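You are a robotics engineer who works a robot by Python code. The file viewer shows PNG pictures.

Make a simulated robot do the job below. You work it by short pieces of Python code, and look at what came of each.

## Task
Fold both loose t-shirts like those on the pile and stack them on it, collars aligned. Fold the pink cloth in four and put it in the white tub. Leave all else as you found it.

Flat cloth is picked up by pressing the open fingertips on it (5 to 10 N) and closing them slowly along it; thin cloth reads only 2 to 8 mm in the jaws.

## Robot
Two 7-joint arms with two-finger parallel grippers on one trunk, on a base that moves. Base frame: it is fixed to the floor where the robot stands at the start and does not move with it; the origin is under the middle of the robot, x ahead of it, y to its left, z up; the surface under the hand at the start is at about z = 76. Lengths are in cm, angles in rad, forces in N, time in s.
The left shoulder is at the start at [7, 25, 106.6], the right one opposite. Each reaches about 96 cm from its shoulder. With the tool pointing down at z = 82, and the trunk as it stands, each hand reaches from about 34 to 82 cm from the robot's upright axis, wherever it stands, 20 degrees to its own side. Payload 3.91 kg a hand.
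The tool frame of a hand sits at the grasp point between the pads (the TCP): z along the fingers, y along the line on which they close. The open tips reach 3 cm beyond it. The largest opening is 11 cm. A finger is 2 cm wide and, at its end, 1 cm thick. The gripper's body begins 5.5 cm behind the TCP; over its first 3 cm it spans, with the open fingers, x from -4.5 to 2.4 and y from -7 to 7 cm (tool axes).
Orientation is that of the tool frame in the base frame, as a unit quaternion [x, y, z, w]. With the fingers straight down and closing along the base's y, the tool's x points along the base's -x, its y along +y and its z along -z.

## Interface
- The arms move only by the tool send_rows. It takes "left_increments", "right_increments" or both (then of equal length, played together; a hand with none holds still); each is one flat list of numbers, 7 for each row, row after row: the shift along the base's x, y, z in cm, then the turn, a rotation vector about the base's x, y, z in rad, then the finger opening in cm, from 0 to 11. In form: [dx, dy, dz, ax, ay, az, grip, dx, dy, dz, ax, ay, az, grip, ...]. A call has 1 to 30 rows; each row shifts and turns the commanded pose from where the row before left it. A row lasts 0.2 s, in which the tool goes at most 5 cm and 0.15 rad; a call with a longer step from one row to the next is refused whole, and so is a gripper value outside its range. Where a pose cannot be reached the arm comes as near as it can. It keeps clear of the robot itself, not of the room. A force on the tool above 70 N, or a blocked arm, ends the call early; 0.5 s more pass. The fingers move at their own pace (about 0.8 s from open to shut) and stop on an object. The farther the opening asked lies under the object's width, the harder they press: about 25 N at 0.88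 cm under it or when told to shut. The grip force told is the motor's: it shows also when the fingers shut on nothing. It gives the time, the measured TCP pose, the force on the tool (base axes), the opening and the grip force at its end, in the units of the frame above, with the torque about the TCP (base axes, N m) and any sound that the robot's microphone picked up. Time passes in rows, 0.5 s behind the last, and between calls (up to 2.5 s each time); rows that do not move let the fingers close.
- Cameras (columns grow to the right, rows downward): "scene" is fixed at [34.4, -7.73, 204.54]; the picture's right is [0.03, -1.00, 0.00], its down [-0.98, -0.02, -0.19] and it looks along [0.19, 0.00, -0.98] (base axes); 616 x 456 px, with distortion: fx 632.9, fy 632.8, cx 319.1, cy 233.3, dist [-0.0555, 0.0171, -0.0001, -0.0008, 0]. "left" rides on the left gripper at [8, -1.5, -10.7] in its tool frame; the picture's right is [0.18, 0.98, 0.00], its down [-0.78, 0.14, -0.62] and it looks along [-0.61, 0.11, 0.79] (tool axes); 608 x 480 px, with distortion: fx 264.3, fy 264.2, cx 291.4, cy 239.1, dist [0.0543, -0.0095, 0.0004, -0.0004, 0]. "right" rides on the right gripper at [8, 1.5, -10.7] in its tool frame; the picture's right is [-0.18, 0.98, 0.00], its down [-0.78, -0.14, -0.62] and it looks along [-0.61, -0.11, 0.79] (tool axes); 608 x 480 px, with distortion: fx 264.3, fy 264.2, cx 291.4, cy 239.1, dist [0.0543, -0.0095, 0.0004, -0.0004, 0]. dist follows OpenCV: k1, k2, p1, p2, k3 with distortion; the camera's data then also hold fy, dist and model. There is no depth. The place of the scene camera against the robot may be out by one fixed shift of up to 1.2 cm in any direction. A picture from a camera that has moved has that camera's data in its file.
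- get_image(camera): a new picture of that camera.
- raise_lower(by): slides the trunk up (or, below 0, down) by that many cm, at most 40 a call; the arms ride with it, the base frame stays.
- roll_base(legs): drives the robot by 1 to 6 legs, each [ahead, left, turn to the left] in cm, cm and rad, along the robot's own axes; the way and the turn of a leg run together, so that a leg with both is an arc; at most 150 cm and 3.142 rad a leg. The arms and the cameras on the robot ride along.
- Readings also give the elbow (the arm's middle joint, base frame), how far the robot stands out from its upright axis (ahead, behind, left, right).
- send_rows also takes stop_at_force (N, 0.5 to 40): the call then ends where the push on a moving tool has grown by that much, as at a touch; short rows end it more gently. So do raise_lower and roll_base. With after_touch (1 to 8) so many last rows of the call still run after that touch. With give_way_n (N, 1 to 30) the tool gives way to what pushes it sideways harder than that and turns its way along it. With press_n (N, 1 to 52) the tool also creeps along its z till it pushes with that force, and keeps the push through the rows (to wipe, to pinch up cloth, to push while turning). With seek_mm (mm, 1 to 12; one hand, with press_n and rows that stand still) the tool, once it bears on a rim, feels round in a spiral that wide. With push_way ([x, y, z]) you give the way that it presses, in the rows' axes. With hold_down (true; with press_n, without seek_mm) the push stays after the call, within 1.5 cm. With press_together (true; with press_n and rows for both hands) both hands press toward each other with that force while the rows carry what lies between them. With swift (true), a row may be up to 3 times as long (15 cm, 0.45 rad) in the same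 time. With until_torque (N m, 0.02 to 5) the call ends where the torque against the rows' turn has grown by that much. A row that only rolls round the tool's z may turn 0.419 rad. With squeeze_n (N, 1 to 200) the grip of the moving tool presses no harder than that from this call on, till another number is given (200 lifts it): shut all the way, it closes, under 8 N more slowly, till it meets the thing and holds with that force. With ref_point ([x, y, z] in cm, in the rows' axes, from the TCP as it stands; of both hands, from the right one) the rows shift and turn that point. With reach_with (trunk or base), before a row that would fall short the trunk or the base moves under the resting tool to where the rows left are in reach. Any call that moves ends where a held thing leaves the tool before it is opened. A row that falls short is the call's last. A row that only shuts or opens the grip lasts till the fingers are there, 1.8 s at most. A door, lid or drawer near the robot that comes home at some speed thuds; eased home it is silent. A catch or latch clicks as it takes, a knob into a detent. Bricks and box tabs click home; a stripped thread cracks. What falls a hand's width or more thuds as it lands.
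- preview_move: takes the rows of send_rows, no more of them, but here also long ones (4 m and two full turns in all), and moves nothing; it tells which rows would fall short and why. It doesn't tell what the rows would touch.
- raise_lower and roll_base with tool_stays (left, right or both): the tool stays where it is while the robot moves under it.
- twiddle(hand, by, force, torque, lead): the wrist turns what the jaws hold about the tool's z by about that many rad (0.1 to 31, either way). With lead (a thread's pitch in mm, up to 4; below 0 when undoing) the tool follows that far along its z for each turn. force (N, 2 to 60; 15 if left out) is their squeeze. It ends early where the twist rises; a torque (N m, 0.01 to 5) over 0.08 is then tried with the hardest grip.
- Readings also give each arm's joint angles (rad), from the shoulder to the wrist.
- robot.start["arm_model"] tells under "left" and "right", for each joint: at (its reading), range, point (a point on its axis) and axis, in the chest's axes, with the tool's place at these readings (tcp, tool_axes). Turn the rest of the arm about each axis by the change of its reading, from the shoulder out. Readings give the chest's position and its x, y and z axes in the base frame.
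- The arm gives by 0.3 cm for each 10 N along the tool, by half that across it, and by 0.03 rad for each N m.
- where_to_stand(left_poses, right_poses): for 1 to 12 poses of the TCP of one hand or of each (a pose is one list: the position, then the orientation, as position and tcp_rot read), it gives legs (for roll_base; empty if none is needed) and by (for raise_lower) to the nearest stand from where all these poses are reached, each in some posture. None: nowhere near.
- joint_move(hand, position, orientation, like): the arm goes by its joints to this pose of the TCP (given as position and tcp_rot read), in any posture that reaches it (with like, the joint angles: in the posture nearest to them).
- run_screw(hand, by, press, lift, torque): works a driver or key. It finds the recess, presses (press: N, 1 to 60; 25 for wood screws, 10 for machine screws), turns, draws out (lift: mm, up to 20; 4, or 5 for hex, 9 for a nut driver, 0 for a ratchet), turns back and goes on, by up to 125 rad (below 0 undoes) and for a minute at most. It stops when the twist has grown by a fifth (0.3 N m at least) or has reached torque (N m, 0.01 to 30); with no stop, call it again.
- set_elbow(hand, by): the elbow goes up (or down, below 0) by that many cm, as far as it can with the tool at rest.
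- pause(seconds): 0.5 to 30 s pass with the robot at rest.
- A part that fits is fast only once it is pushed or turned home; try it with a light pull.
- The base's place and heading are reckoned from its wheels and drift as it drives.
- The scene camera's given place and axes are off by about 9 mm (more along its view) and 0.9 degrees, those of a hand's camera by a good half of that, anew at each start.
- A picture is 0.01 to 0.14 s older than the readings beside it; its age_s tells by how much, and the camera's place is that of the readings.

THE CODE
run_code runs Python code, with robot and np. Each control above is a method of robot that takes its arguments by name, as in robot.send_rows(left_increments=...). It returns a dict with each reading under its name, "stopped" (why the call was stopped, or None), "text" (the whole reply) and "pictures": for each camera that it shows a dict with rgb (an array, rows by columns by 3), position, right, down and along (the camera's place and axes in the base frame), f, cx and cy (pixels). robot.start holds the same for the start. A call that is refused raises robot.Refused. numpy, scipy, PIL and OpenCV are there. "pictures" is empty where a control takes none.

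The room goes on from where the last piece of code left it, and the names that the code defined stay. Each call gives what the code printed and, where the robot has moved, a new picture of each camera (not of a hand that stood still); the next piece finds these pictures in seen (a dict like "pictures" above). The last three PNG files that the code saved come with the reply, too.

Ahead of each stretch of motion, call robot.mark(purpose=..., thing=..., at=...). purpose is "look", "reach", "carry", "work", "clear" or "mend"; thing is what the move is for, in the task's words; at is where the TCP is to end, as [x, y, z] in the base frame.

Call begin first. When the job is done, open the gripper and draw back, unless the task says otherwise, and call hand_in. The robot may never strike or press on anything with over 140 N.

Request:
begin()

```text
The code runs in /workdir/runs/start0.
t: 0.0
left_position: [54.31, 27.68, 91.75]
left_tcp_rot: [-0.003, 1.0, -0.001, 0.001]
left_contact_force: [0.0, 0.0, 0.0]
left_torque: [0.0, 0.0, 0.0]
left_width: 10.99
left_gripper_force: 0.0
left_joint angles: [1.545, 0.965, -1.417, 1.932, 1.599, -1.693, 0.972]
left_elbow: [31.4, 56.82, 106.21]
right_position: [60.86, -22.88, 92.68]
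right_tcp_rot: [0.0, 1.0, 0.0, 0.001]
right_contact_force: [0.0, 0.0, 0.0]
right_torque: [0.0, 0.0, 0.0]
right_width: 10.99
right_gripper_force: 0.1
right_joint angles: [1.56, 0.766, -1.417, 1.707, 1.578, -1.714, 0.941]
right_elbow: [37.2, -51.3, 106.51]
trunk travel left (down, up): [-50.1, 43.9]
robot x, y, heading: [-0.09, 0.21, -0.0]
stands out: [66.0, 29.0, 64.0, 59.0]
chest position: [0.43, 0.01, 106.54]
chest axes: [[1.0, 0.0, -0.004], [0.0, 1.0, -0.0002], [0.004, 0.0002, 1.0]]
at 0 s; pictures: scene, right, left
```

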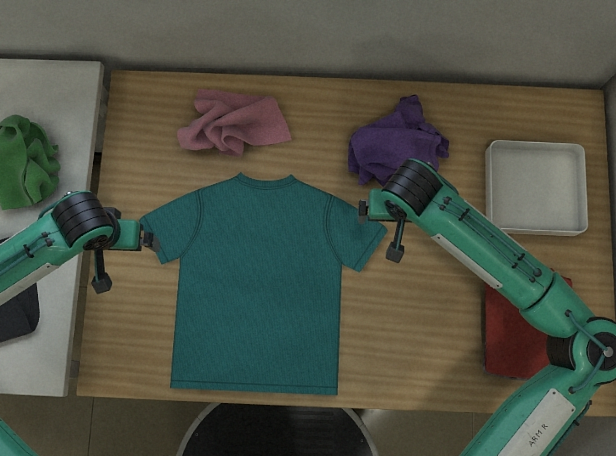

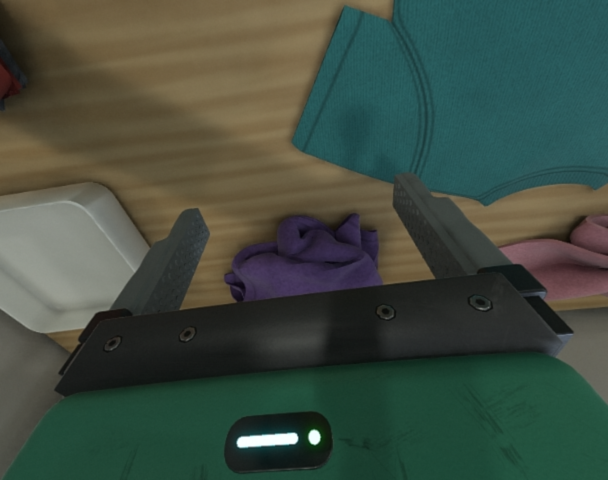

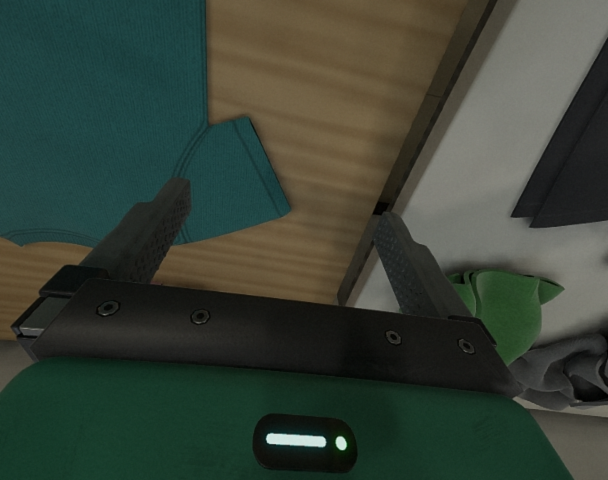

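```python
import numpy as np, cv2, json
from PIL import Image
st=robot.start
print(st.keys())
for k,v in st['pictures'].items():
    print(k,{a:(b if a!='rgb' else b.shape) for a,b in v.items()})
print(st['arm_model'])
def save(name,rgb,scale=2,box=None,gamma=1.0):
    a=np.array(rgb)
    if box is not None:
        a=a[box[1]:box[3],box[0]:box[2]]
    if gamma!=1.0: a=(255*(a/255.0)**gamma).astype(np.uint8)
    a=cv2.resize(a,None,fx=scale,fy=scale,interpolation=cv2.INTER_CUBIC)
    Image.fromarray(a).save(name)
save('s0.png',st['pictures']['scene']['rgb'],2.5,gamma=0.7)
```

```text
dict_keys(['stopped', 'text', 't', 'left_position', 'left_tcp_rot', 'left_contact_force', 'left_torque', 'left_width', 'left_gripper_force', 'left_joint angles', 'left_elbow', 'right_position', 'right_tcp_rot', 'right_contact_force', 'right_torque', 'right_width', 'right_gripper_force', 'right_joint angles', 'right_elbow', 'trunk travel left (down, up)', 'robot x, y, heading', 'stands out', 'chest position', 'chest axes', 'pictures', 'arm_model'])
scene {'position': array([ 34.4 ,  -7.73, 204.54]), 'right': array([ 0.0253, -0.9997,  0.    ]), 'down': array([-0.982 , -0.0249, -0.1872]), 'along': array([ 0.1872,  0.0047, -0.9823]), 'f': 632.9, 'cx': 319.1, 'cy': 233.3, 'fy': 632.8, 'dist': array([-0.0555,  0.0171, -0.0001, -0.0008,  0.    ]), 'model': 'radial', 'age_s': 0.126, 'rgb': (456, 616, 3)}
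right {'position': array([ 52.79, -21.46, 103.37]), 'right': array([0.1797, 0.9837, 0.0016]), 'down': array([ 0.7739, -0.1424,  0.6172]), 'along': array([ 0.6073, -0.1097, -0.7869]), 'f': 264.3, 'cx': 291.4, 'cy': 239.1, 'fy': 264.2, 'dist': array([ 0.0543, -0.0095,  0.0004, -0.0004,  0.    ]), 'model': 'radial', 'age_s': 0.107, 'rgb': (480, 608, 3)}
left {'position': array([ 46.24,  26.17, 102.51]), 'right': array([-0.1831,  0.9831, -0.001 ]), 'down': array([0.7738, 0.1447, 0.6168]), 'along': array([ 0.6064,  0.1121, -0.7872]), 'f': 264.3, 'cx': 291.4, 'cy': 239.1, 'fy': 264.2, 'dist': array([ 0.0543, -0.0095,  0.0004, -0.0004,  0.    ]), 'model': 'radial', 'age_s': 0.126, 'rgb': (480, 608, 3)}
{'left': {'at': [1.54392, 0.96587, -1.41773, 1.93243, 1.59907, -1.69349, 0.97285], 'range': [[-1.15192, 2.96706], [-0.40143, 2.56563], [-2.56563, 2.56563], [0.03491, 2.51327], [-2.86234, 2.86234], [-2.00713, 2.00713], [-3.00197, 3.00197]], 'point': [[6.57, 17.42, 0.06], [6.57, 24.98, 0.07], [13.4, 34.85, -0.09], [30.95, 56.75, -0.18], [39.25, 48.22, 1.42], [53.39, 27.67, 4.68], [53.45, 27.66, -0.82]], 'axis': [[0.0, -1.0, -0.0002], [0.0229, -0.0002, 0.9997], [-0.5686, -0.8225, 0.0128], [0.1027, -0.0865, -0.9909], [-0.5622, 0.8168, -0.1295], [-0.8232, -0.5678, -0.0072], [-0.01, 0.0018, 0.9999]], 'slides': [False, False, False, False, False, False, False], 'tcp': [53.58, 27.64, -14.32], 'tool_axes': [[-0.9999, -0.0059, -0.0099], [-0.0059, 1.0, -0.0019], [0.01, -0.0018, -0.9999]]}, 'right': {'at': [1.5598, 0.76603, -1.41686, 1.70658, 1.57743, -1.71322, 0.94073], 'range': [[-1.15192, 2.96706], [-0.40143, 2.56563], [-2.56563, 2.56563], [0.03491, 2.51327], [-2.86234, 2.86234], [-2.00713, 2.00713], [-3.00197, 3.00197]], 'point': [[6.57, -17.46, 0.06], [6.57, -25.02, 0.05], [15.22, -33.34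, -0.01], [36.77, -51.33, 0.14], [45.28, -43.05, 1.93], [59.93, -22.93, 5.65], [59.98, -22.93, 0.15]], 'axis': [[0.0, -1.0, -0.0002], [-0.007, 0.0002, -1.0], [0.7207, -0.6933, -0.0052], [-0.0994, -0.1108, 0.9889], [0.5822, 0.7995, 0.1481], [0.8076, -0.5897, 0.0084], [0.0104, 0.0, -0.9999]], 'slides': [False, False, False, False, False, False, False], 'tcp': [60.13, -22.93, -13.35], 'tool_axes': [[-0.9999, 0.0007, -0.0104], [0.0007, 1.0, 0.0], [0.0104, 0.0, -0.9999]]}}
at 0 s; pictures: s0.png
```

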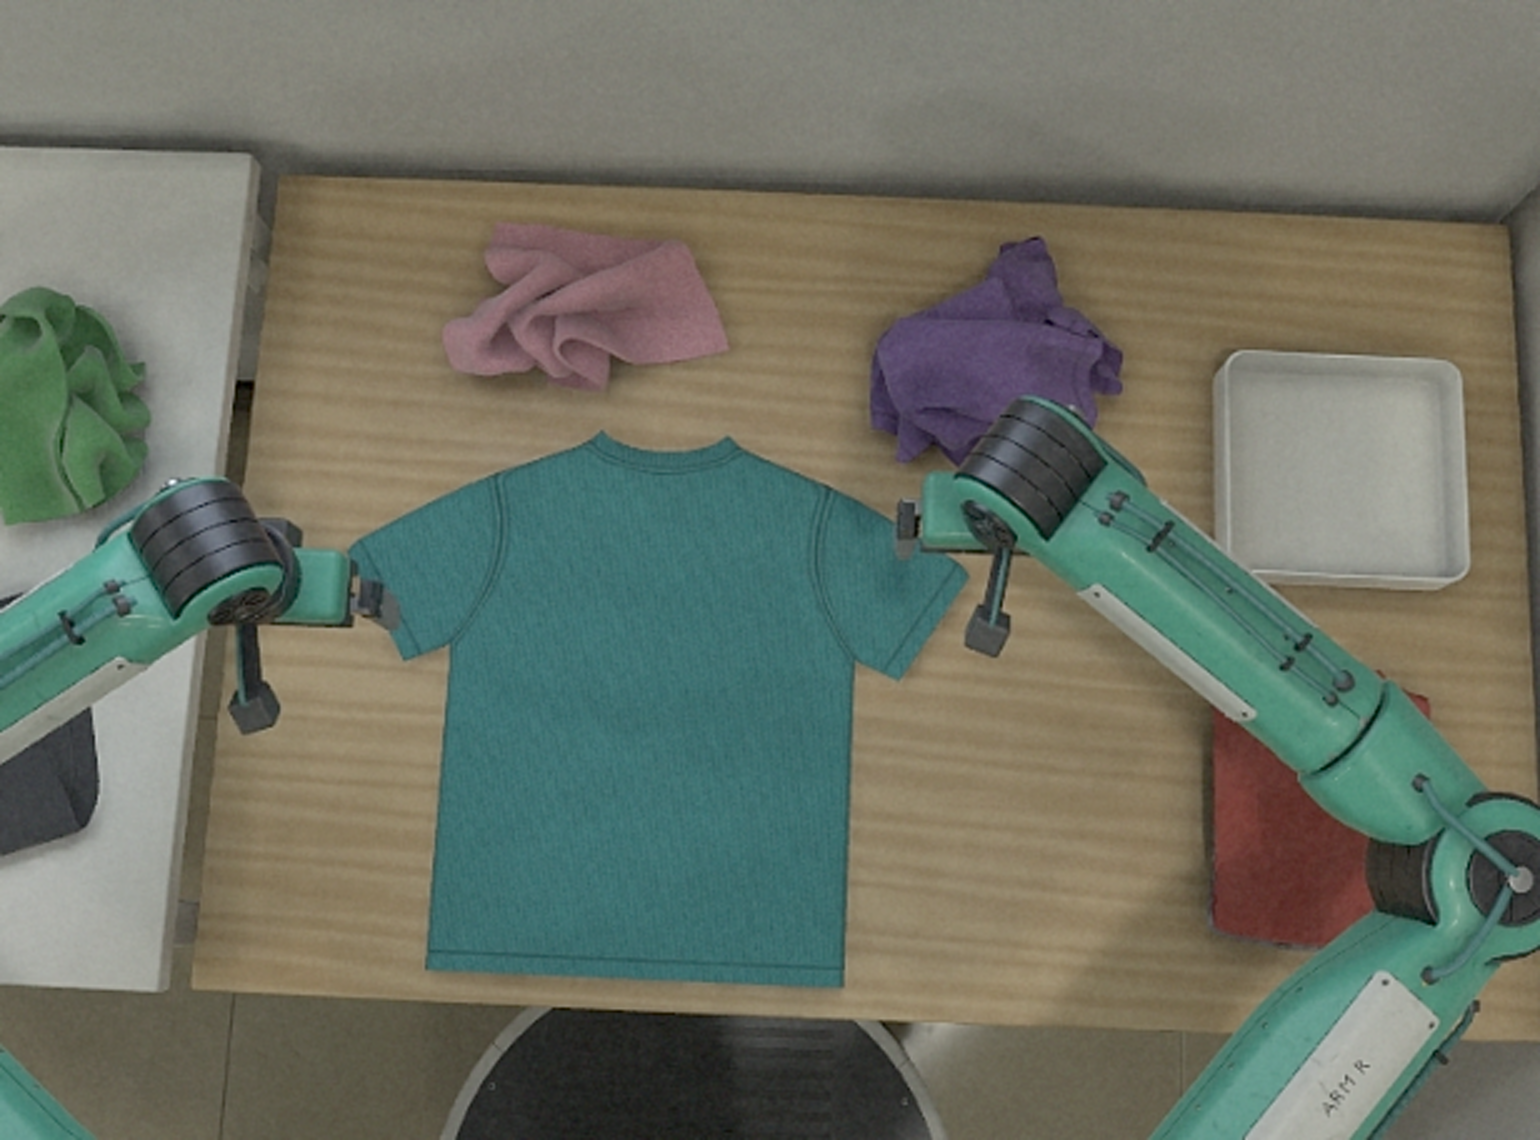

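```python
def K_of(c): return np.array([[c['f'],0,c['cx']],[0,c.get('fy',c['f']),c['cy']],[0,0,1.]])
def R_of(c): return np.stack([c['right'],c['down'],c['along']],1)
def ray(c,u,v):
    p=cv2.undistortPoints(np.array([[[u,v]]],float),K_of(c),np.array(c['dist'],float))[0,0]
    d=R_of(c)@np.array([p[0],p[1],1.]); return d/np.linalg.norm(d)
def px2w(c,u,v,z=76.):
    d=ray(c,u,v); o=np.array(c['position'],float); return o+d*(z-o[2])/d[2]
def w2px(c,P):
    P=np.atleast_2d(np.array(P,float)); q=(P-np.array(c['position']))@R_of(c)
    x=q[:,0]/q[:,2]; y=q[:,1]/q[:,2]; k1,k2,p1,p2,k3=c['dist']; r2=x*x+y*y
    f=1+k1*r2+k2*r2*r2+k3*r2**3
    xd=x*f+2*p1*x*y+p2*(r2+2*x*x); yd=y*f+p1*(r2+2*y*y)+2*p2*x*y
    uv=np.stack([xd*c['f']+c['cx'],yd*c.get('fy',c['f'])+c['cy']],1)
    uv[(q[:,2]<=0)|(r2>4)]=-1e4
    return uv
def ortho(c,name=None,xr=(15,100),yr=(-75,55),z=76.,s=10,gamma=0.7,grid=True,pts=None,step=10):
    xs=xr[1]-np.arange(int((xr[1]-xr[0])*s))/s; ys=yr[1]-np.arange(int((yr[1]-yr[0])*s))/s
    X,Y=np.meshgrid(xs,ys,indexing='ij')
    uv=w2px(c,np.stack([X.ravel(),Y.ravel(),np.full(X.size,z)],1)).reshape(X.shape+(2,)).astype(np.float32)
    a=cv2.remap(np.array(c['rgb']),uv[...,0],uv[...,1],cv2.INTER_CUBIC)
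    a=(255*(a/255.)**gamma).astype(np.uint8).copy()
    if grid:
        b=a.copy()
        for x in range(int(np.ceil(xr[0]/step)*step),int(xr[1])+1,step):
            r=int((xr[1]-x)*s); cv2.line(b,(0,r),(a.shape[1],r),(255,255,255),1); cv2.putText(a,str(x),(2,r-2),0,0.5,(255,255,0),1);cv2.putText(b,str(x),(2,r-2),0,0.5,(255,255,0),1)
        for y in range(int(np.ceil(yr[0]/step)*step),int(yr[1])+1,step):
            q=int((yr[1]-y)*s); cv2.line(b,(q,0),(q,a.shape[0]),(255,255,255),1); cv2.putText(a,str(y),(q+2,14),0,0.5,(255,255,0),1);cv2.putText(b,str(y),(q+2,14),0,0.5,(255,255,0),1)
        a=cv2.addWeighted(a,0.75,b,0.25,0)
    if pts is not None:
        for p in pts: cv2.circle(a,(int((yr[1]-p[1])*s),int((xr[1]-p[0])*s)),4,(255,0,0),-1)
    if name: Image.fromarray(a).save(name)
    return a
P=st['pictures']
ortho(P['scene'],'o_s.png',s=11)
ortho(P['right'],'o_r.png',s=11)
ortho(P['left'],'o_l.png',s=11,yr=(-20,90))
```

```text
at 0 s; pictures: o_s.png, o_r.png, o_l.png
```

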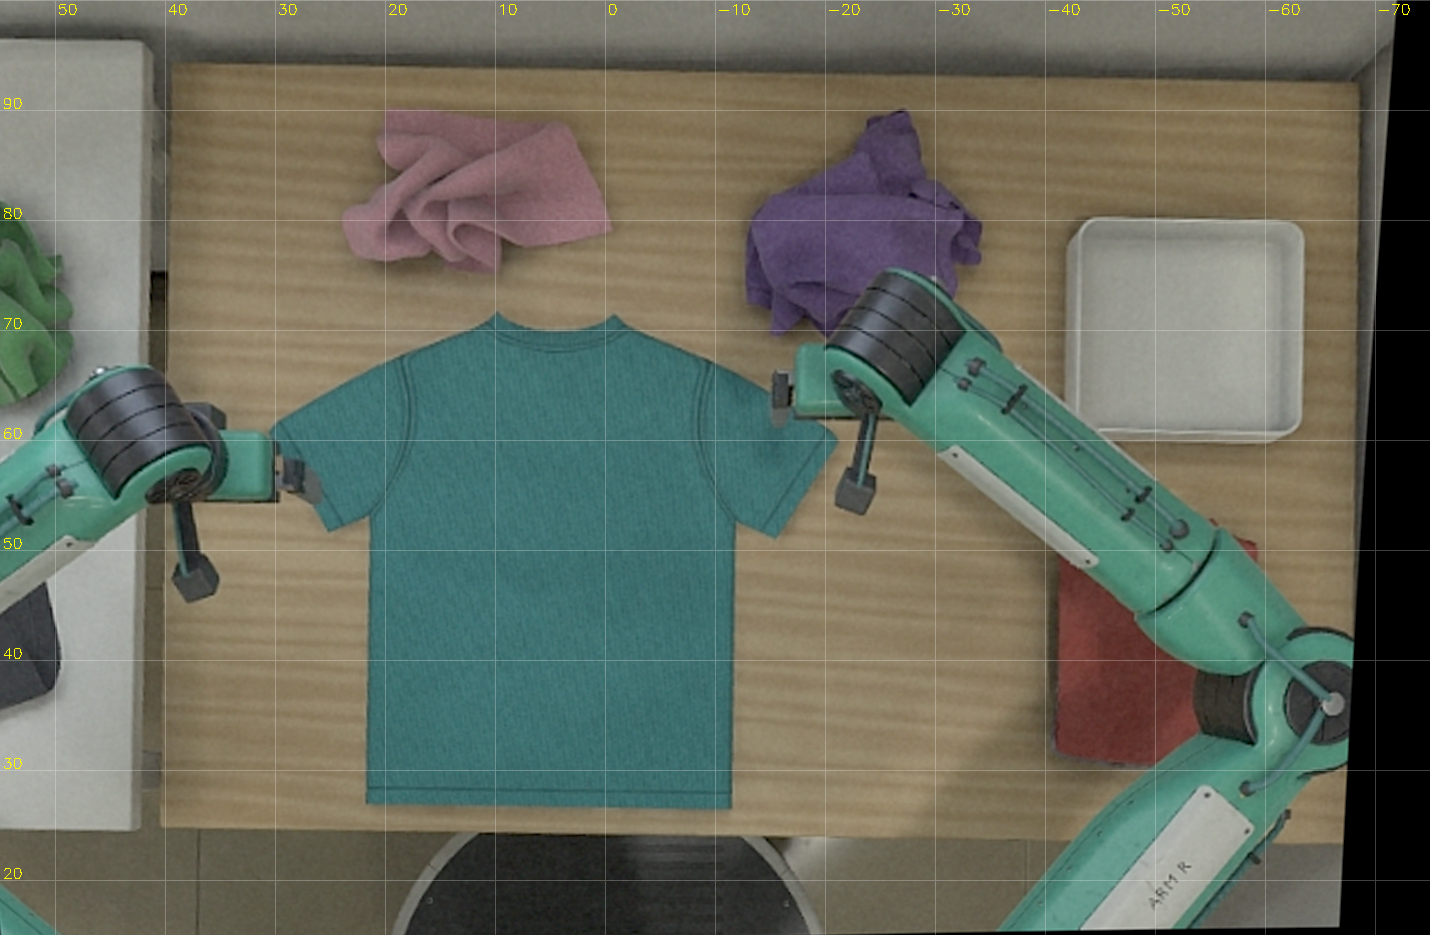

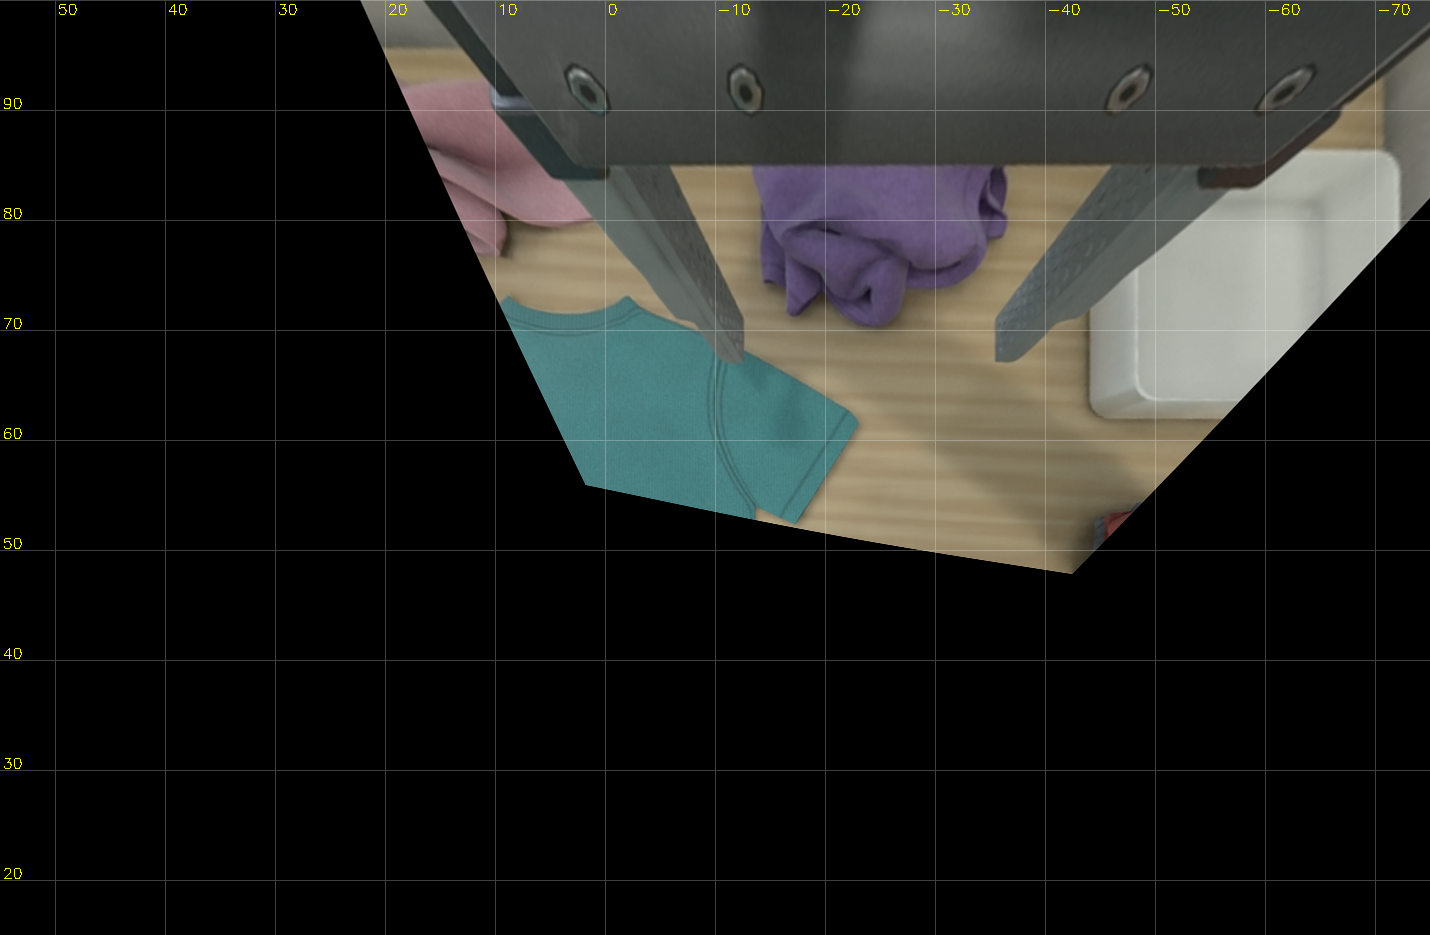

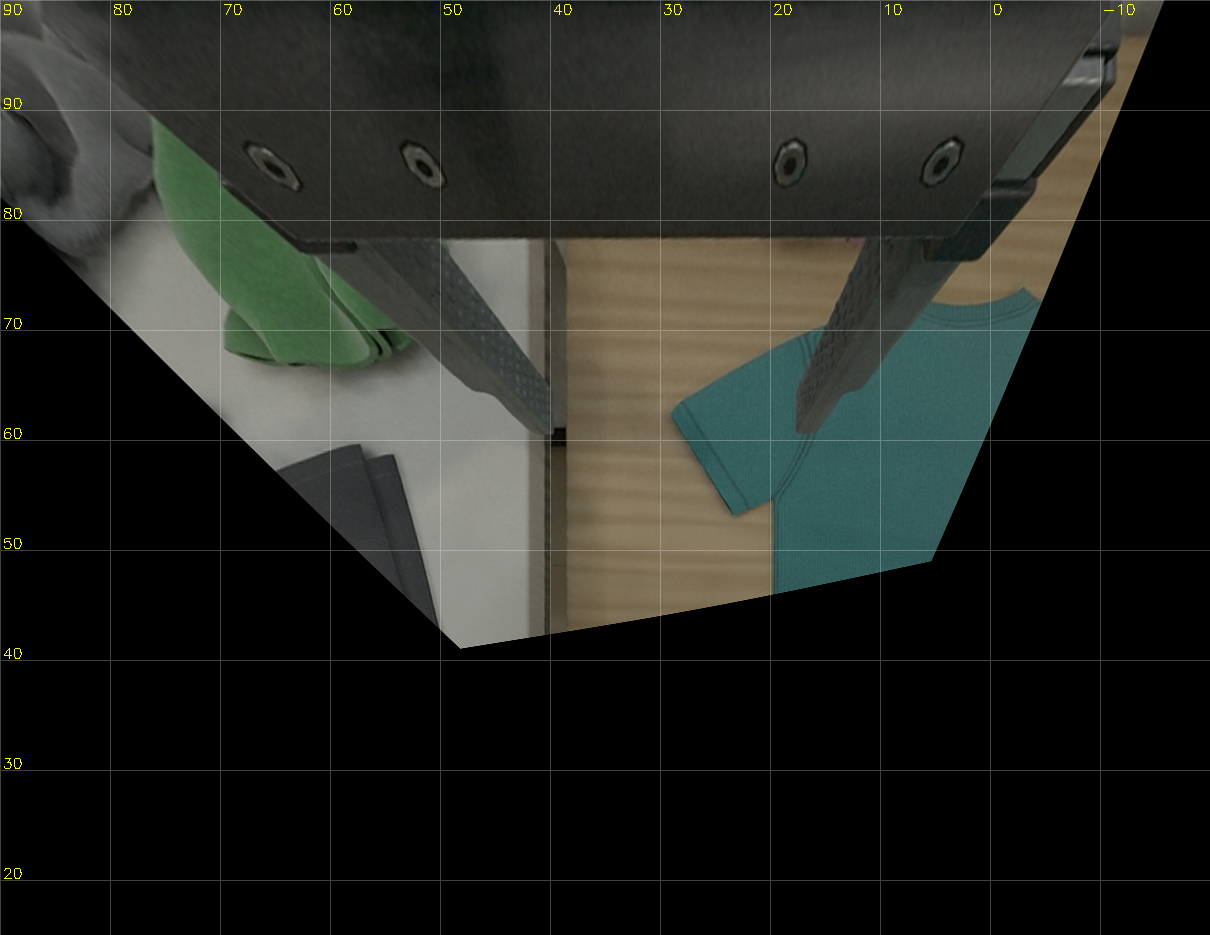

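```python
def zoom(c,name,box,s=6,gamma=0.7,step=10):
    a=np.array(c['rgb'])[box[1]:box[3],box[0]:box[2]]
    a=(255*(a/255.)**gamma).astype(np.uint8)
    a=cv2.resize(a,None,fx=s,fy=s,interpolation=cv2.INTER_CUBIC); b=a.copy()
    if step:
      for u in range(int(np.ceil(box[0]/step)*step),box[2],step):
        q=int((u-box[0]+.5)*s); cv2.line(b,(q,0),(q,a.shape[0]),(255,255,255),1)
        for im in(a,b): cv2.putText(im,str(u),(q+1,12),0,0.4,(255,255,0),1)
      for v in range(int(np.ceil(box[1]/step)*step),box[3],step):
        q=int((v-box[1]+.5)*s); cv2.line(b,(0,q),(a.shape[1],q),(255,255,255),1)
        for im in(a,b): cv2.putText(im,str(v),(1,q-1),0,0.4,(255,255,0),1)
    a=cv2.addWeighted(a,.82,b,.18,0)
    if name: Image.fromarray(a).save(name)
    return a
def tealmask(rgb):
    a=cv2.GaussianBlur(np.array(rgb),(0,0),0.7).astype(float)
    return ((a[...,2]-a[...,0])>0)&((a[...,1]-a[...,0])>5)
for k in P:
    m=tealmask(P[k]['rgb']).astype(np.uint8)
    cs,_=cv2.findContours(m,cv2.RETR_EXTERNAL,cv2.CHAIN_APPROX_NONE)
    for cc in sorted(cs,key=cv2.contourArea)[::-1][:3]:
        if cv2.contourArea(cc)<2000: continue
        ap=cv2.approxPolyDP(cc,2,True)[:,0]
        print(k,[(tuple(int(q) for q in p),tuple(np.round(px2w(P[k],*p,76.3)[:2],1).tolist())) for p in ap][:40])
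zoom(P['scene'],'z1.png',(470,250,600,400),7)
zoom(P['right'],'z2.png',(0,10,100,130),8)
zoom(P['scene'],'z3.png',(330,80,470,200),8)
```

```text
scene [((19, 161), (72.9, 57.3)), ((24, 161), (72.9, 56.2)), ((26, 165), (72.1, 55.7)), ((22, 168), (71.4, 56.4)), ((28, 171), (70.8, 55.1)), ((30, 177), (69.4, 54.5)), ((27, 178), (69.2, 55.1)), ((36, 182), (68.4, 53.1)), ((34, 185), (67.7, 53.4)), ((42, 174), (70.2, 52.0)), ((46, 174), (70.2, 51.1)), ((50, 180), (68.9, 50.1)), ((47, 186), (67.6, 50.6)), ((39, 190), (66.6, 52.2)), ((34, 189), (66.8, 53.3)), ((33, 193), (66.0, 53.4)), ((41, 193), (66.0, 51.7)), ((41, 200), (64.5, 51.5)), ((45, 199), (64.7, 50.7)), ((47, 190), (66.7, 50.5)), ((52, 191), (66.5, 49.4)), ((52, 187), (67.4, 49.5)), ((59, 190), (66.7, 47.9)), ((61, 195), (65.7, 47.4)), ((38, 210), (62.3, 51.9)), ((35, 215), (61.2, 52.5)), ((30, 211), (62.1, 53.6)), ((26, 211), (62.0, 54.5)), ((26, 215), (61.2, 54.4)), ((20, 214), (61.4, 55.7)), ((17, 222), (59.6, 56.1)), ((13, 225), (59.0, 56.9)), ((11, 222), (59.6, 57.4)), ((9, 230), (57.9, 57.7)), ((6, 228), (58.3, 58.3)), ((9, 236), (56.6, 57.5)), ((0, 242), (55.3, 59.3)), ((0, 292), (44.9, 58.0)), ((47, 263), (51.2, 48.8)), ((64, 264), (51.1, 45.3))]
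right [((607, 403), (133.1, 36.7)), ((577, 371), (116.4, 24.2)), ((556, 357), (110.2, 18.4)), ((556, 353), (108.7, 17.9)), ((571, 336), (103.1, 18.1)), ((570, 333), (102.1, 17.6)), ((557, 335), (102.5, 15.8)), ((558, 338), (103.5, 16.3)), ((548, 343), (104.9, 15.3)), ((545, 351), (107.7, 15.8)), ((492, 351), (106.4, 6.7)), ((368, 359), (106.1, -15.7)), ((270, 370), (107.0, -35.8)), ((245, 369), (105.6, -40.8)), ((231, 373), (106.6, -44.1)), ((231, 370), (105.4, -43.8)), ((227, 374), (106.8, -45.1)), ((88, 389), (106.5, -76.3)), ((66, 395), (108.0, -82.5)), ((46, 411), (114.5, -92.4)), ((0, 479), (163.3, -149.0)), ((607, 479), (204.2, 68.3))]
right [((344, 6), (52.4, -17.3)), ((292, 143), (61.6, -23.0)), ((308, 154), (63.0, -21.5)), ((394, 183), (68.0, -12.6)), ((398, 177), (67.3, -12.3)), ((404, 184), (68.3, -11.6)), ((409, 176), (67.4, -11.1)), ((414, 184), (68.5, -10.5)), ((412, 187), (68.8, -10.7)), ((411, 184), (68.4, -10.8)), ((410, 187), (68.8, -10.9)), ((406, 186), (68.6, -11.3)), ((409, 187), (68.8, -11.0)), ((409, 194), (69.7, -10.9)), ((428, 220), (73.8, -8.3)), ((436, 226), (74.9, -7.3)), ((436, 230), (75.5, -7.2)), ((445, 237), (76.9, -5.9)), ((444, 240), (77.4, -6.0)), ((448, 240), (77.5, -5.5)), ((447, 245), (78.3, -5.4)), ((457, 249), (79.3, -4.1)), ((453, 252), (79.7, -4.5)), ((459, 256), (80.6, -3.6)), ((461, 263), (82.0, -3.1)), ((466, 262), (81.9, -2.5)), ((461, 253), (80.1, -3.4)), ((458, 255), (80.4, -3.7)), ((461, 250), (79.5, -3.5)), ((454, 247), (78.8, -4.5)), ((450, 237), (77.0, -5.3)), ((442, 230), (75.7, -6.5)), ((447, 227), (75.3, -5.9)), ((456, 237), (77.1, -4.6)), ((459, 246), (78.8, -3.9)), ((467, 250), (79.7, -2.8)), ((477, 264), (82.6, -0.9)), ((484, 267), (83.3, 0.1)), ((487, 272), (84.4, 0.7)), ((502, 274), (85.2, 2.8))]
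left [((0, 392), (117.4, -22.4)), ((0, 479), (191.4, -51.7)), ((573, 479), (154.1, 147.7)), ((529, 412), (106.8, 94.1)), ((511, 398), (101.1, 85.5)), ((497, 393), (99.7, 81.2)), ((337, 375), (99.6, 45.6)), ((65, 355), (100.2, -5.5)), ((35, 361), (103.1, -11.2))]
left [((0, 0), (49.0, 5.6)), ((0, 236), (72.3, -4.3)), ((20, 245), (73.4, -2.7)), ((39, 240), (72.2, -0.2)), ((57, 240), (71.8, 1.8)), ((96, 248), (72.4, 6.0)), ((118, 227), (68.4, 9.2)), ((133, 207), (65.2, 11.4)), ((139, 203), (64.5, 12.2)), ((153, 202), (64.1, 13.7)), ((173, 178), (60.7, 16.1)), ((188, 181), (60.7, 17.6)), ((190, 208), (64.1, 17.7)), ((172, 244), (70.0, 15.2)), ((200, 240), (68.7, 18.7)), ((282, 216), (63.2, 28.2)), ((290, 210), (62.2, 29.0)), ((248, 117), (53.2, 23.4)), ((208, 124), (54.5, 19.8)), ((204, 0), (46.1, 19.7))]
at 0 s; pictures: z1.png, z2.png, z3.png
```

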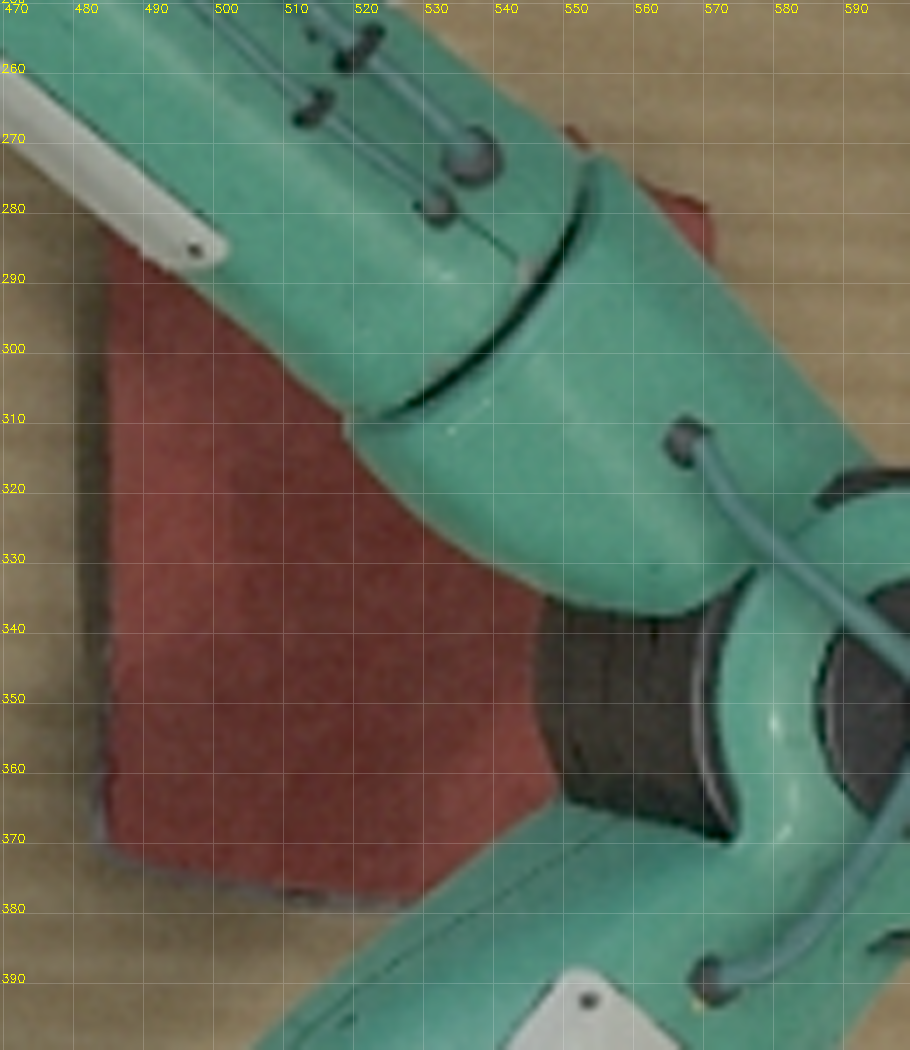

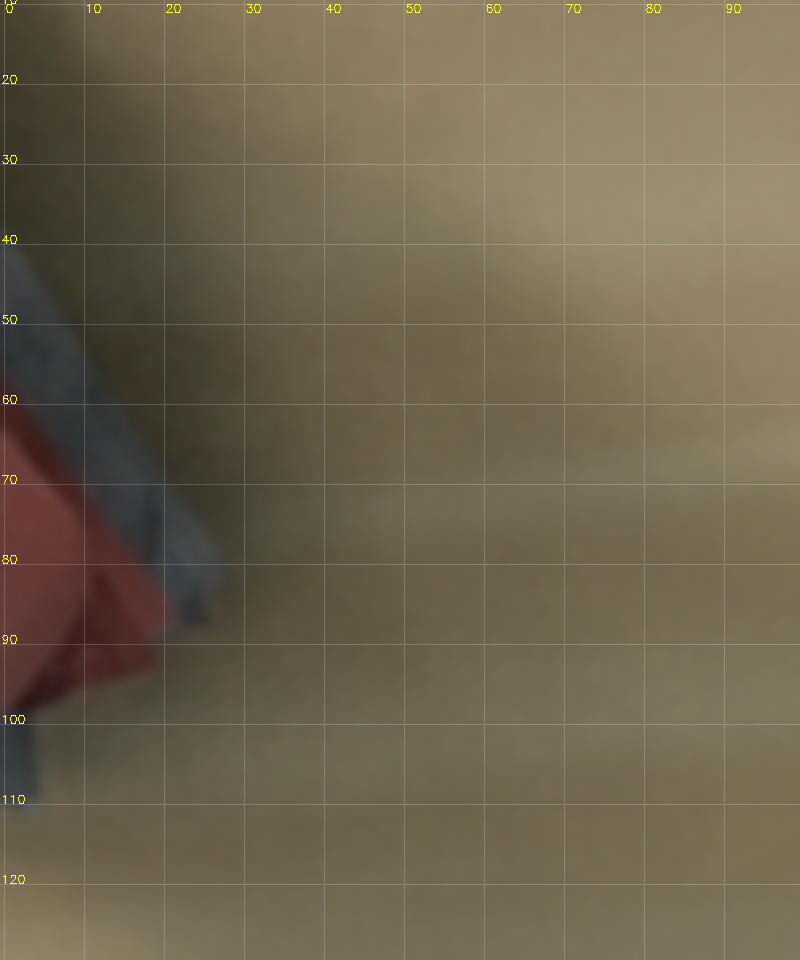

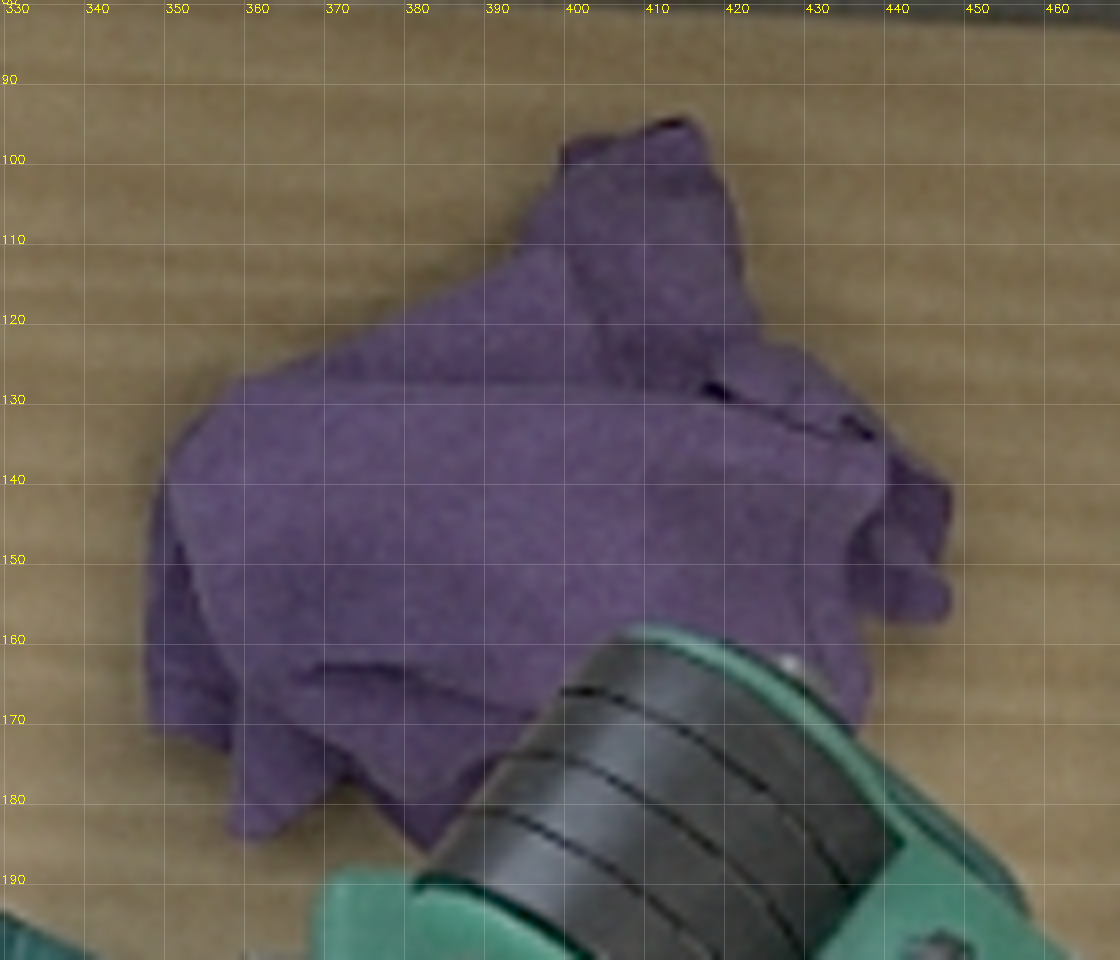

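```python
from scipy.spatial.transform import Rotation as Rot, Slerp
from scipy.interpolate import PchipInterpolator, CubicSpline
CAL=dict(th=0.014,d=np.array([1.5,-1.7,0.]))
def cal(c):
    c=dict(c); Rz=Rot.from_rotvec([0,0,CAL['th']]).as_matrix(); o=np.array([60,0,0.])
    c['position']=Rz@(np.array(c['position'])-o)+o+CAL['d']
    for k in('right','down','along'): c[k]=Rz@np.array(c[k])
    return c
def pic(cam):
    r=robot.get_image(camera=cam); c=r['pictures'][cam]
    return cal(c) if cam=='scene' else c
S0=cal(P['scene'])
RD=Rot.from_quat([0,1,0,0])
def ori(yaw=0,tilt=0,toward=0):
    "fingers down, yawed by yaw deg; then the fingers lean by tilt deg so that the tips point toward heading 'toward' deg"
    a=np.radians(toward); ax=np.array([np.sin(a),-np.cos(a),0])
    return Rot.from_rotvec(ax*np.radians(tilt))*Rot.from_euler('z',yaw,degrees=True)*RD
last=dict(st); G={'left':11.,'right':11.}
def cur(h): return np.array(last[h+'_position'],float),Rot.from_quat(last[h+'_tcp_rot'])
def upd(r,show=True):
    global last
    last={**last,**{k:v for k,v in r.items() if k!='pictures'}}
    if show:
        print('t',r.get('t'),'stopped:',r.get('stopped'))
        for h in('left','right'):
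            if h+'_position' in r:
                p,R=cur(h); tip=p+3*R.apply([0,0,1])
                print(' ',h,'tcp',p.round(2),'tip',tip.round(2),'F',r.get(h+'_contact_force'),'w',r.get(h+'_width'),'gf',r.get(h+'_gripper_force'),'elb',r.get(h+'_elbow'))
    return r
def tcp_of(tip,R): return np.array(tip,float)-3*R.apply([0,0,1])
def traj(h,wps,start=None):
    """wps: list of (n_rows, tip xyz, R, grip). smooth (pchip) path of the fingertip point; returns rows"""
    p0,R0=start if start else cur(h)
    T=[0];Q=[p0+3*R0.apply([0,0,1])];Rs=[R0];g=[G[h]]
    for n,q,R,gr in wps:
        T.append(T[-1]+n);Q.append(Q[-1] if q is None else np.array(q,float));Rs.append(Rs[-1] if R is None else R);g.append(g[-1] if gr is None else gr)
    t=np.arange(T[-1]+1)
    q=PchipInterpolator(T,np.array(Q))(t) if len(T)>2 else np.array([np.interp(t,T,np.array(Q)[:,i]) for i in range(3)]).T
    R=Slerp(T,Rot.concatenate(Rs))(t); p=q-3*R.apply([0,0,1])
    gg=np.interp(t,T,g)
    rows=[]
    for i in range(1,len(t)):
        rows.append(list(p[i]-p[i-1])+list((R[i]*R[i-1].inv()).as_rotvec())+[float(gg[i])])
    return np.array(rows)
def chk(rows): 
    return (np.linalg.norm(rows[:,:3],axis=1).max().round(2),np.linalg.norm(rows[:,3:6],axis=1).max().round(3),len(rows))
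def args(L,R):
    a={}
    if L is not None: a['left_increments']=[float(x) for x in np.array(L).ravel()]
    if R is not None: a['right_increments']=[float(x) for x in np.array(R).ravel()]
    return a
def prev(L=None,R=None):
    r=robot.preview_move(**args(L,R)); print([chk(np.array(x)) for x in(L,R) if x is not None]); print(r['text']); return r
def send(L=None,R=None,show=True,**kw):
    r=robot.send_rows(**args(L,R),**kw)
    if L is not None: G['left']=float(np.array(L)[-1][6])
    if R is not None: G['right']=float(np.array(R)[-1][6])
    return upd(r,show)
print(ori(0,30,0).apply([0,0,1]))
L=traj('left',[(14,(60,24.5,80),ori(0),4.5)])
R=traj('right',[(14,(31,17,80),ori(0),4.5)])
r=prev(L,R); print(r.keys())
ortho(S0,'o_s.png',s=14,xr=(20,80),yr=(-30,40),step=5)
```

```text
[ 0.5        0.        -0.8660254]
[(np.float64(0.78), np.float64(0.0), 14), (np.float64(3.63), np.float64(0.0), 14)]
every row is in reach
dict_keys(['stopped', 'text', 'every row is in reach', 'pictures'])
at 0 s; pictures: scene, o_s.png
```

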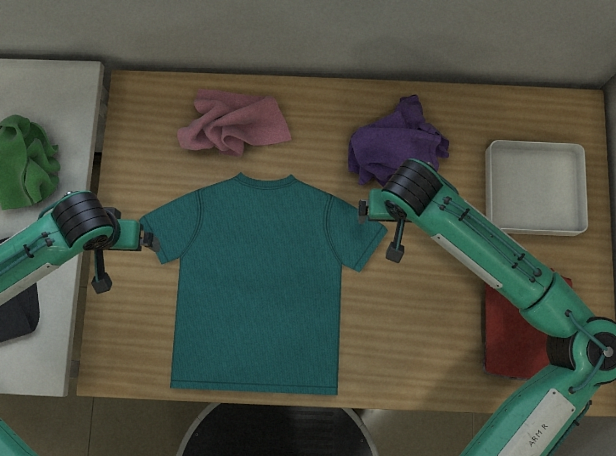

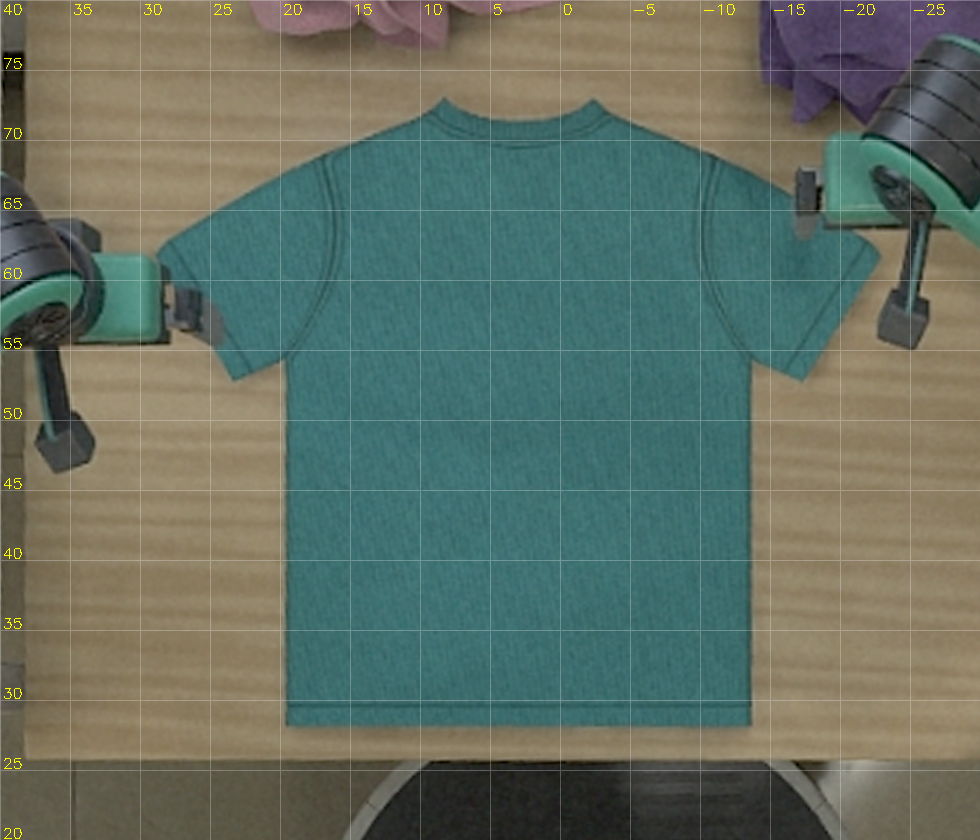

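```python
robot.mark(purpose="reach",thing="teal t-shirt, left sleeve and hem corner",at=[61,24.5,85])
L=traj('left',[(16,(61,24.5,82),ori(0),4.5)])
R=traj('right',[(7,(47,-4,88),ori(0),8),(9,(32,17.3,82),ori(0),4.5)])
print(chk(L),chk(R))
r=send(L,R)
S=pic('scene')
ortho(S,'o_s.png',s=11)
ortho(S,'o_p.png',s=28,xr=(25,60),yr=(-68,-33),z=80,step=5)
```

```text
(np.float64(0.63), np.float64(0.0), 16) (np.float64(3.52), np.float64(0.0), 16)
t 4.3 stopped: None
  left tcp [60.93 24.46 85.09] tip [60.92 24.46 82.09] F [-0.1, -0.6, 0.0] w 4.49 gf 0.1 elb [36.21, 52.19, 103.3]
  right tcp [31.87 17.26 85.06] tip [31.87 17.25 82.06] F [0.1, 0.4, 0.0] w 4.51 gf 0.1 elb [46.0, -16.9, 102.61]
at 4 s; pictures: scene, right, left, o_s.png, o_p.png
```

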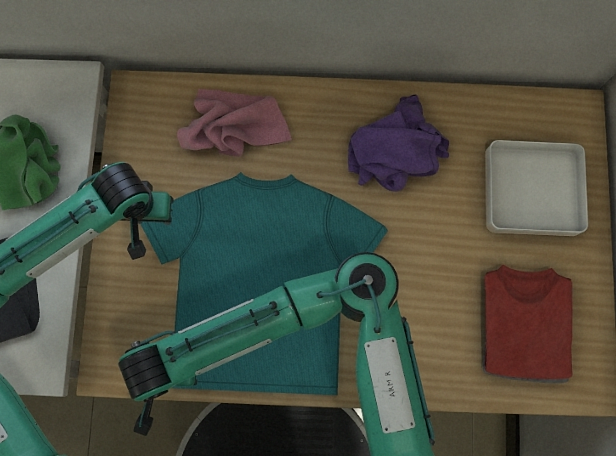

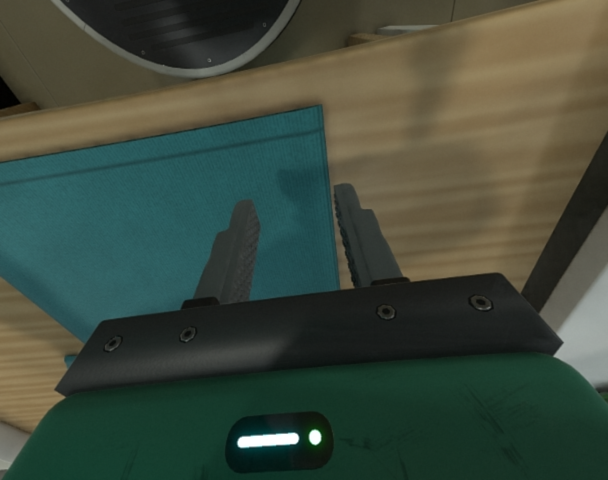

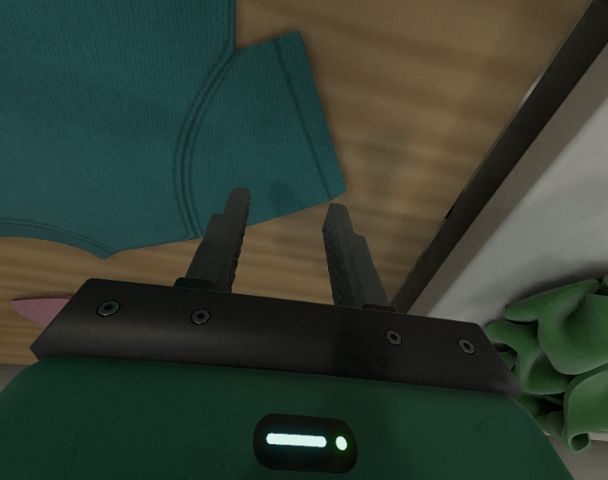

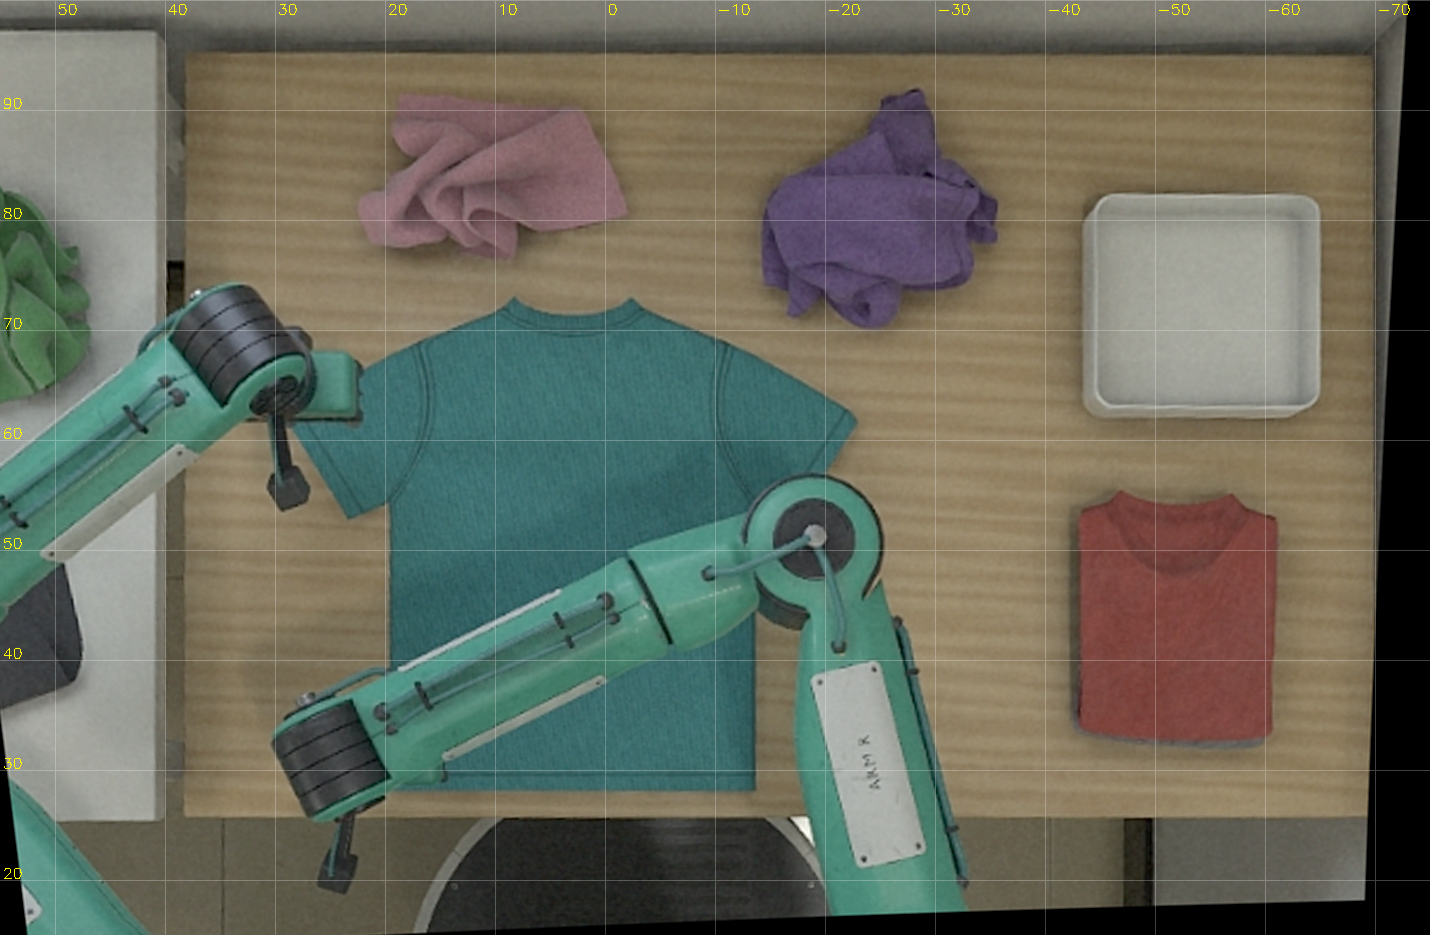

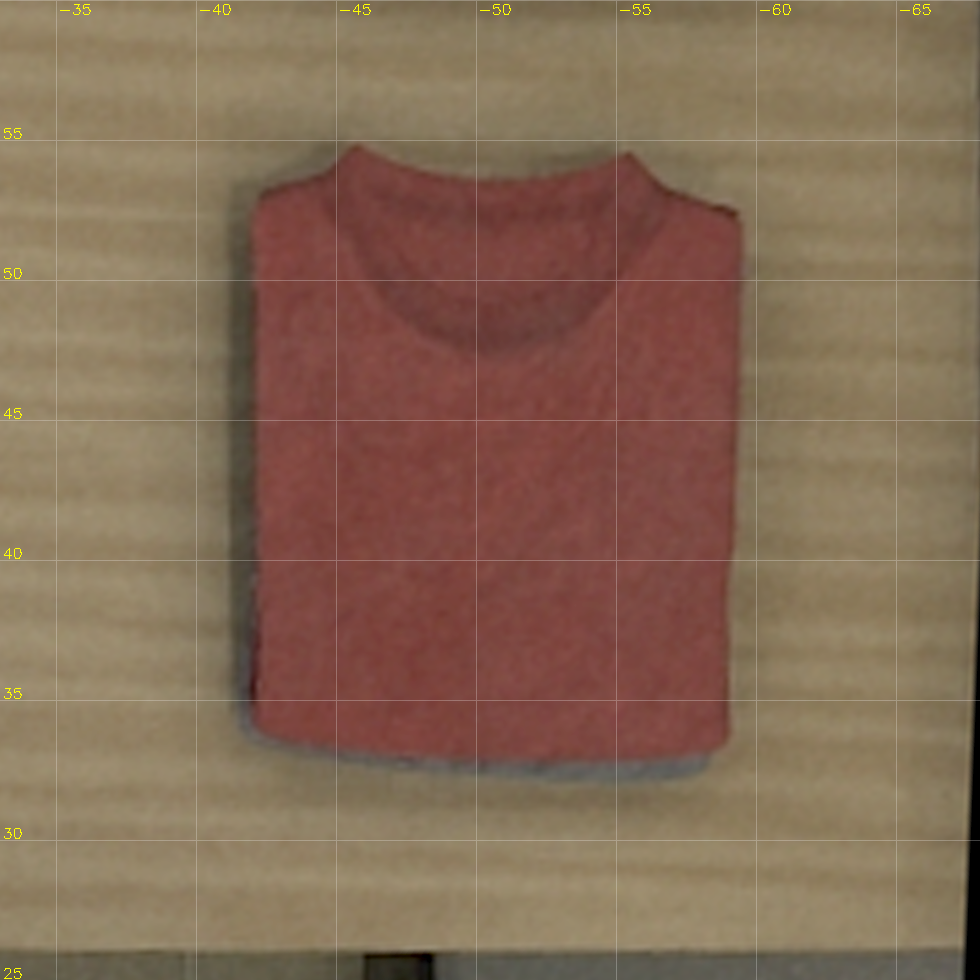

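```python
def tips(h,w=None):
    p,R=cur(h); w=last[h+'_width'] if w is None else w
    return [p+R.apply([x,s*(w/2+o),3]) for s in(-1,1) for o in(0,1) for x in(-1,1)]
def showtips(h,c,name,box=(180,120,420,330),s=5):
    a=zoom(c,None,box,s)
    for uv in w2px(c,tips(h)): cv2.circle(a,(int((uv[0]-box[0]+.5)*s),int((uv[1]-box[1]+.5)*s)),3,(255,0,0),-1)
    Image.fromarray(a).save(name)
cl,cr=seen['left'],seen['right']
a=ortho(cl,None,s=25,xr=(48,72),yr=(10,35),z=76.2,step=2);b=ortho(cr,None,s=25,xr=(22,46),yr=(5,30),z=76.2,step=2)
Image.fromarray(np.hstack([a,b])).save('o.png')
showtips('left',cl,'tl.png',(200,150,380,260),6);showtips('right',cr,'tr.png',(200,150,380,260),6)
```

```text
at 4 s; pictures: o.png, tl.png, tr.png
```

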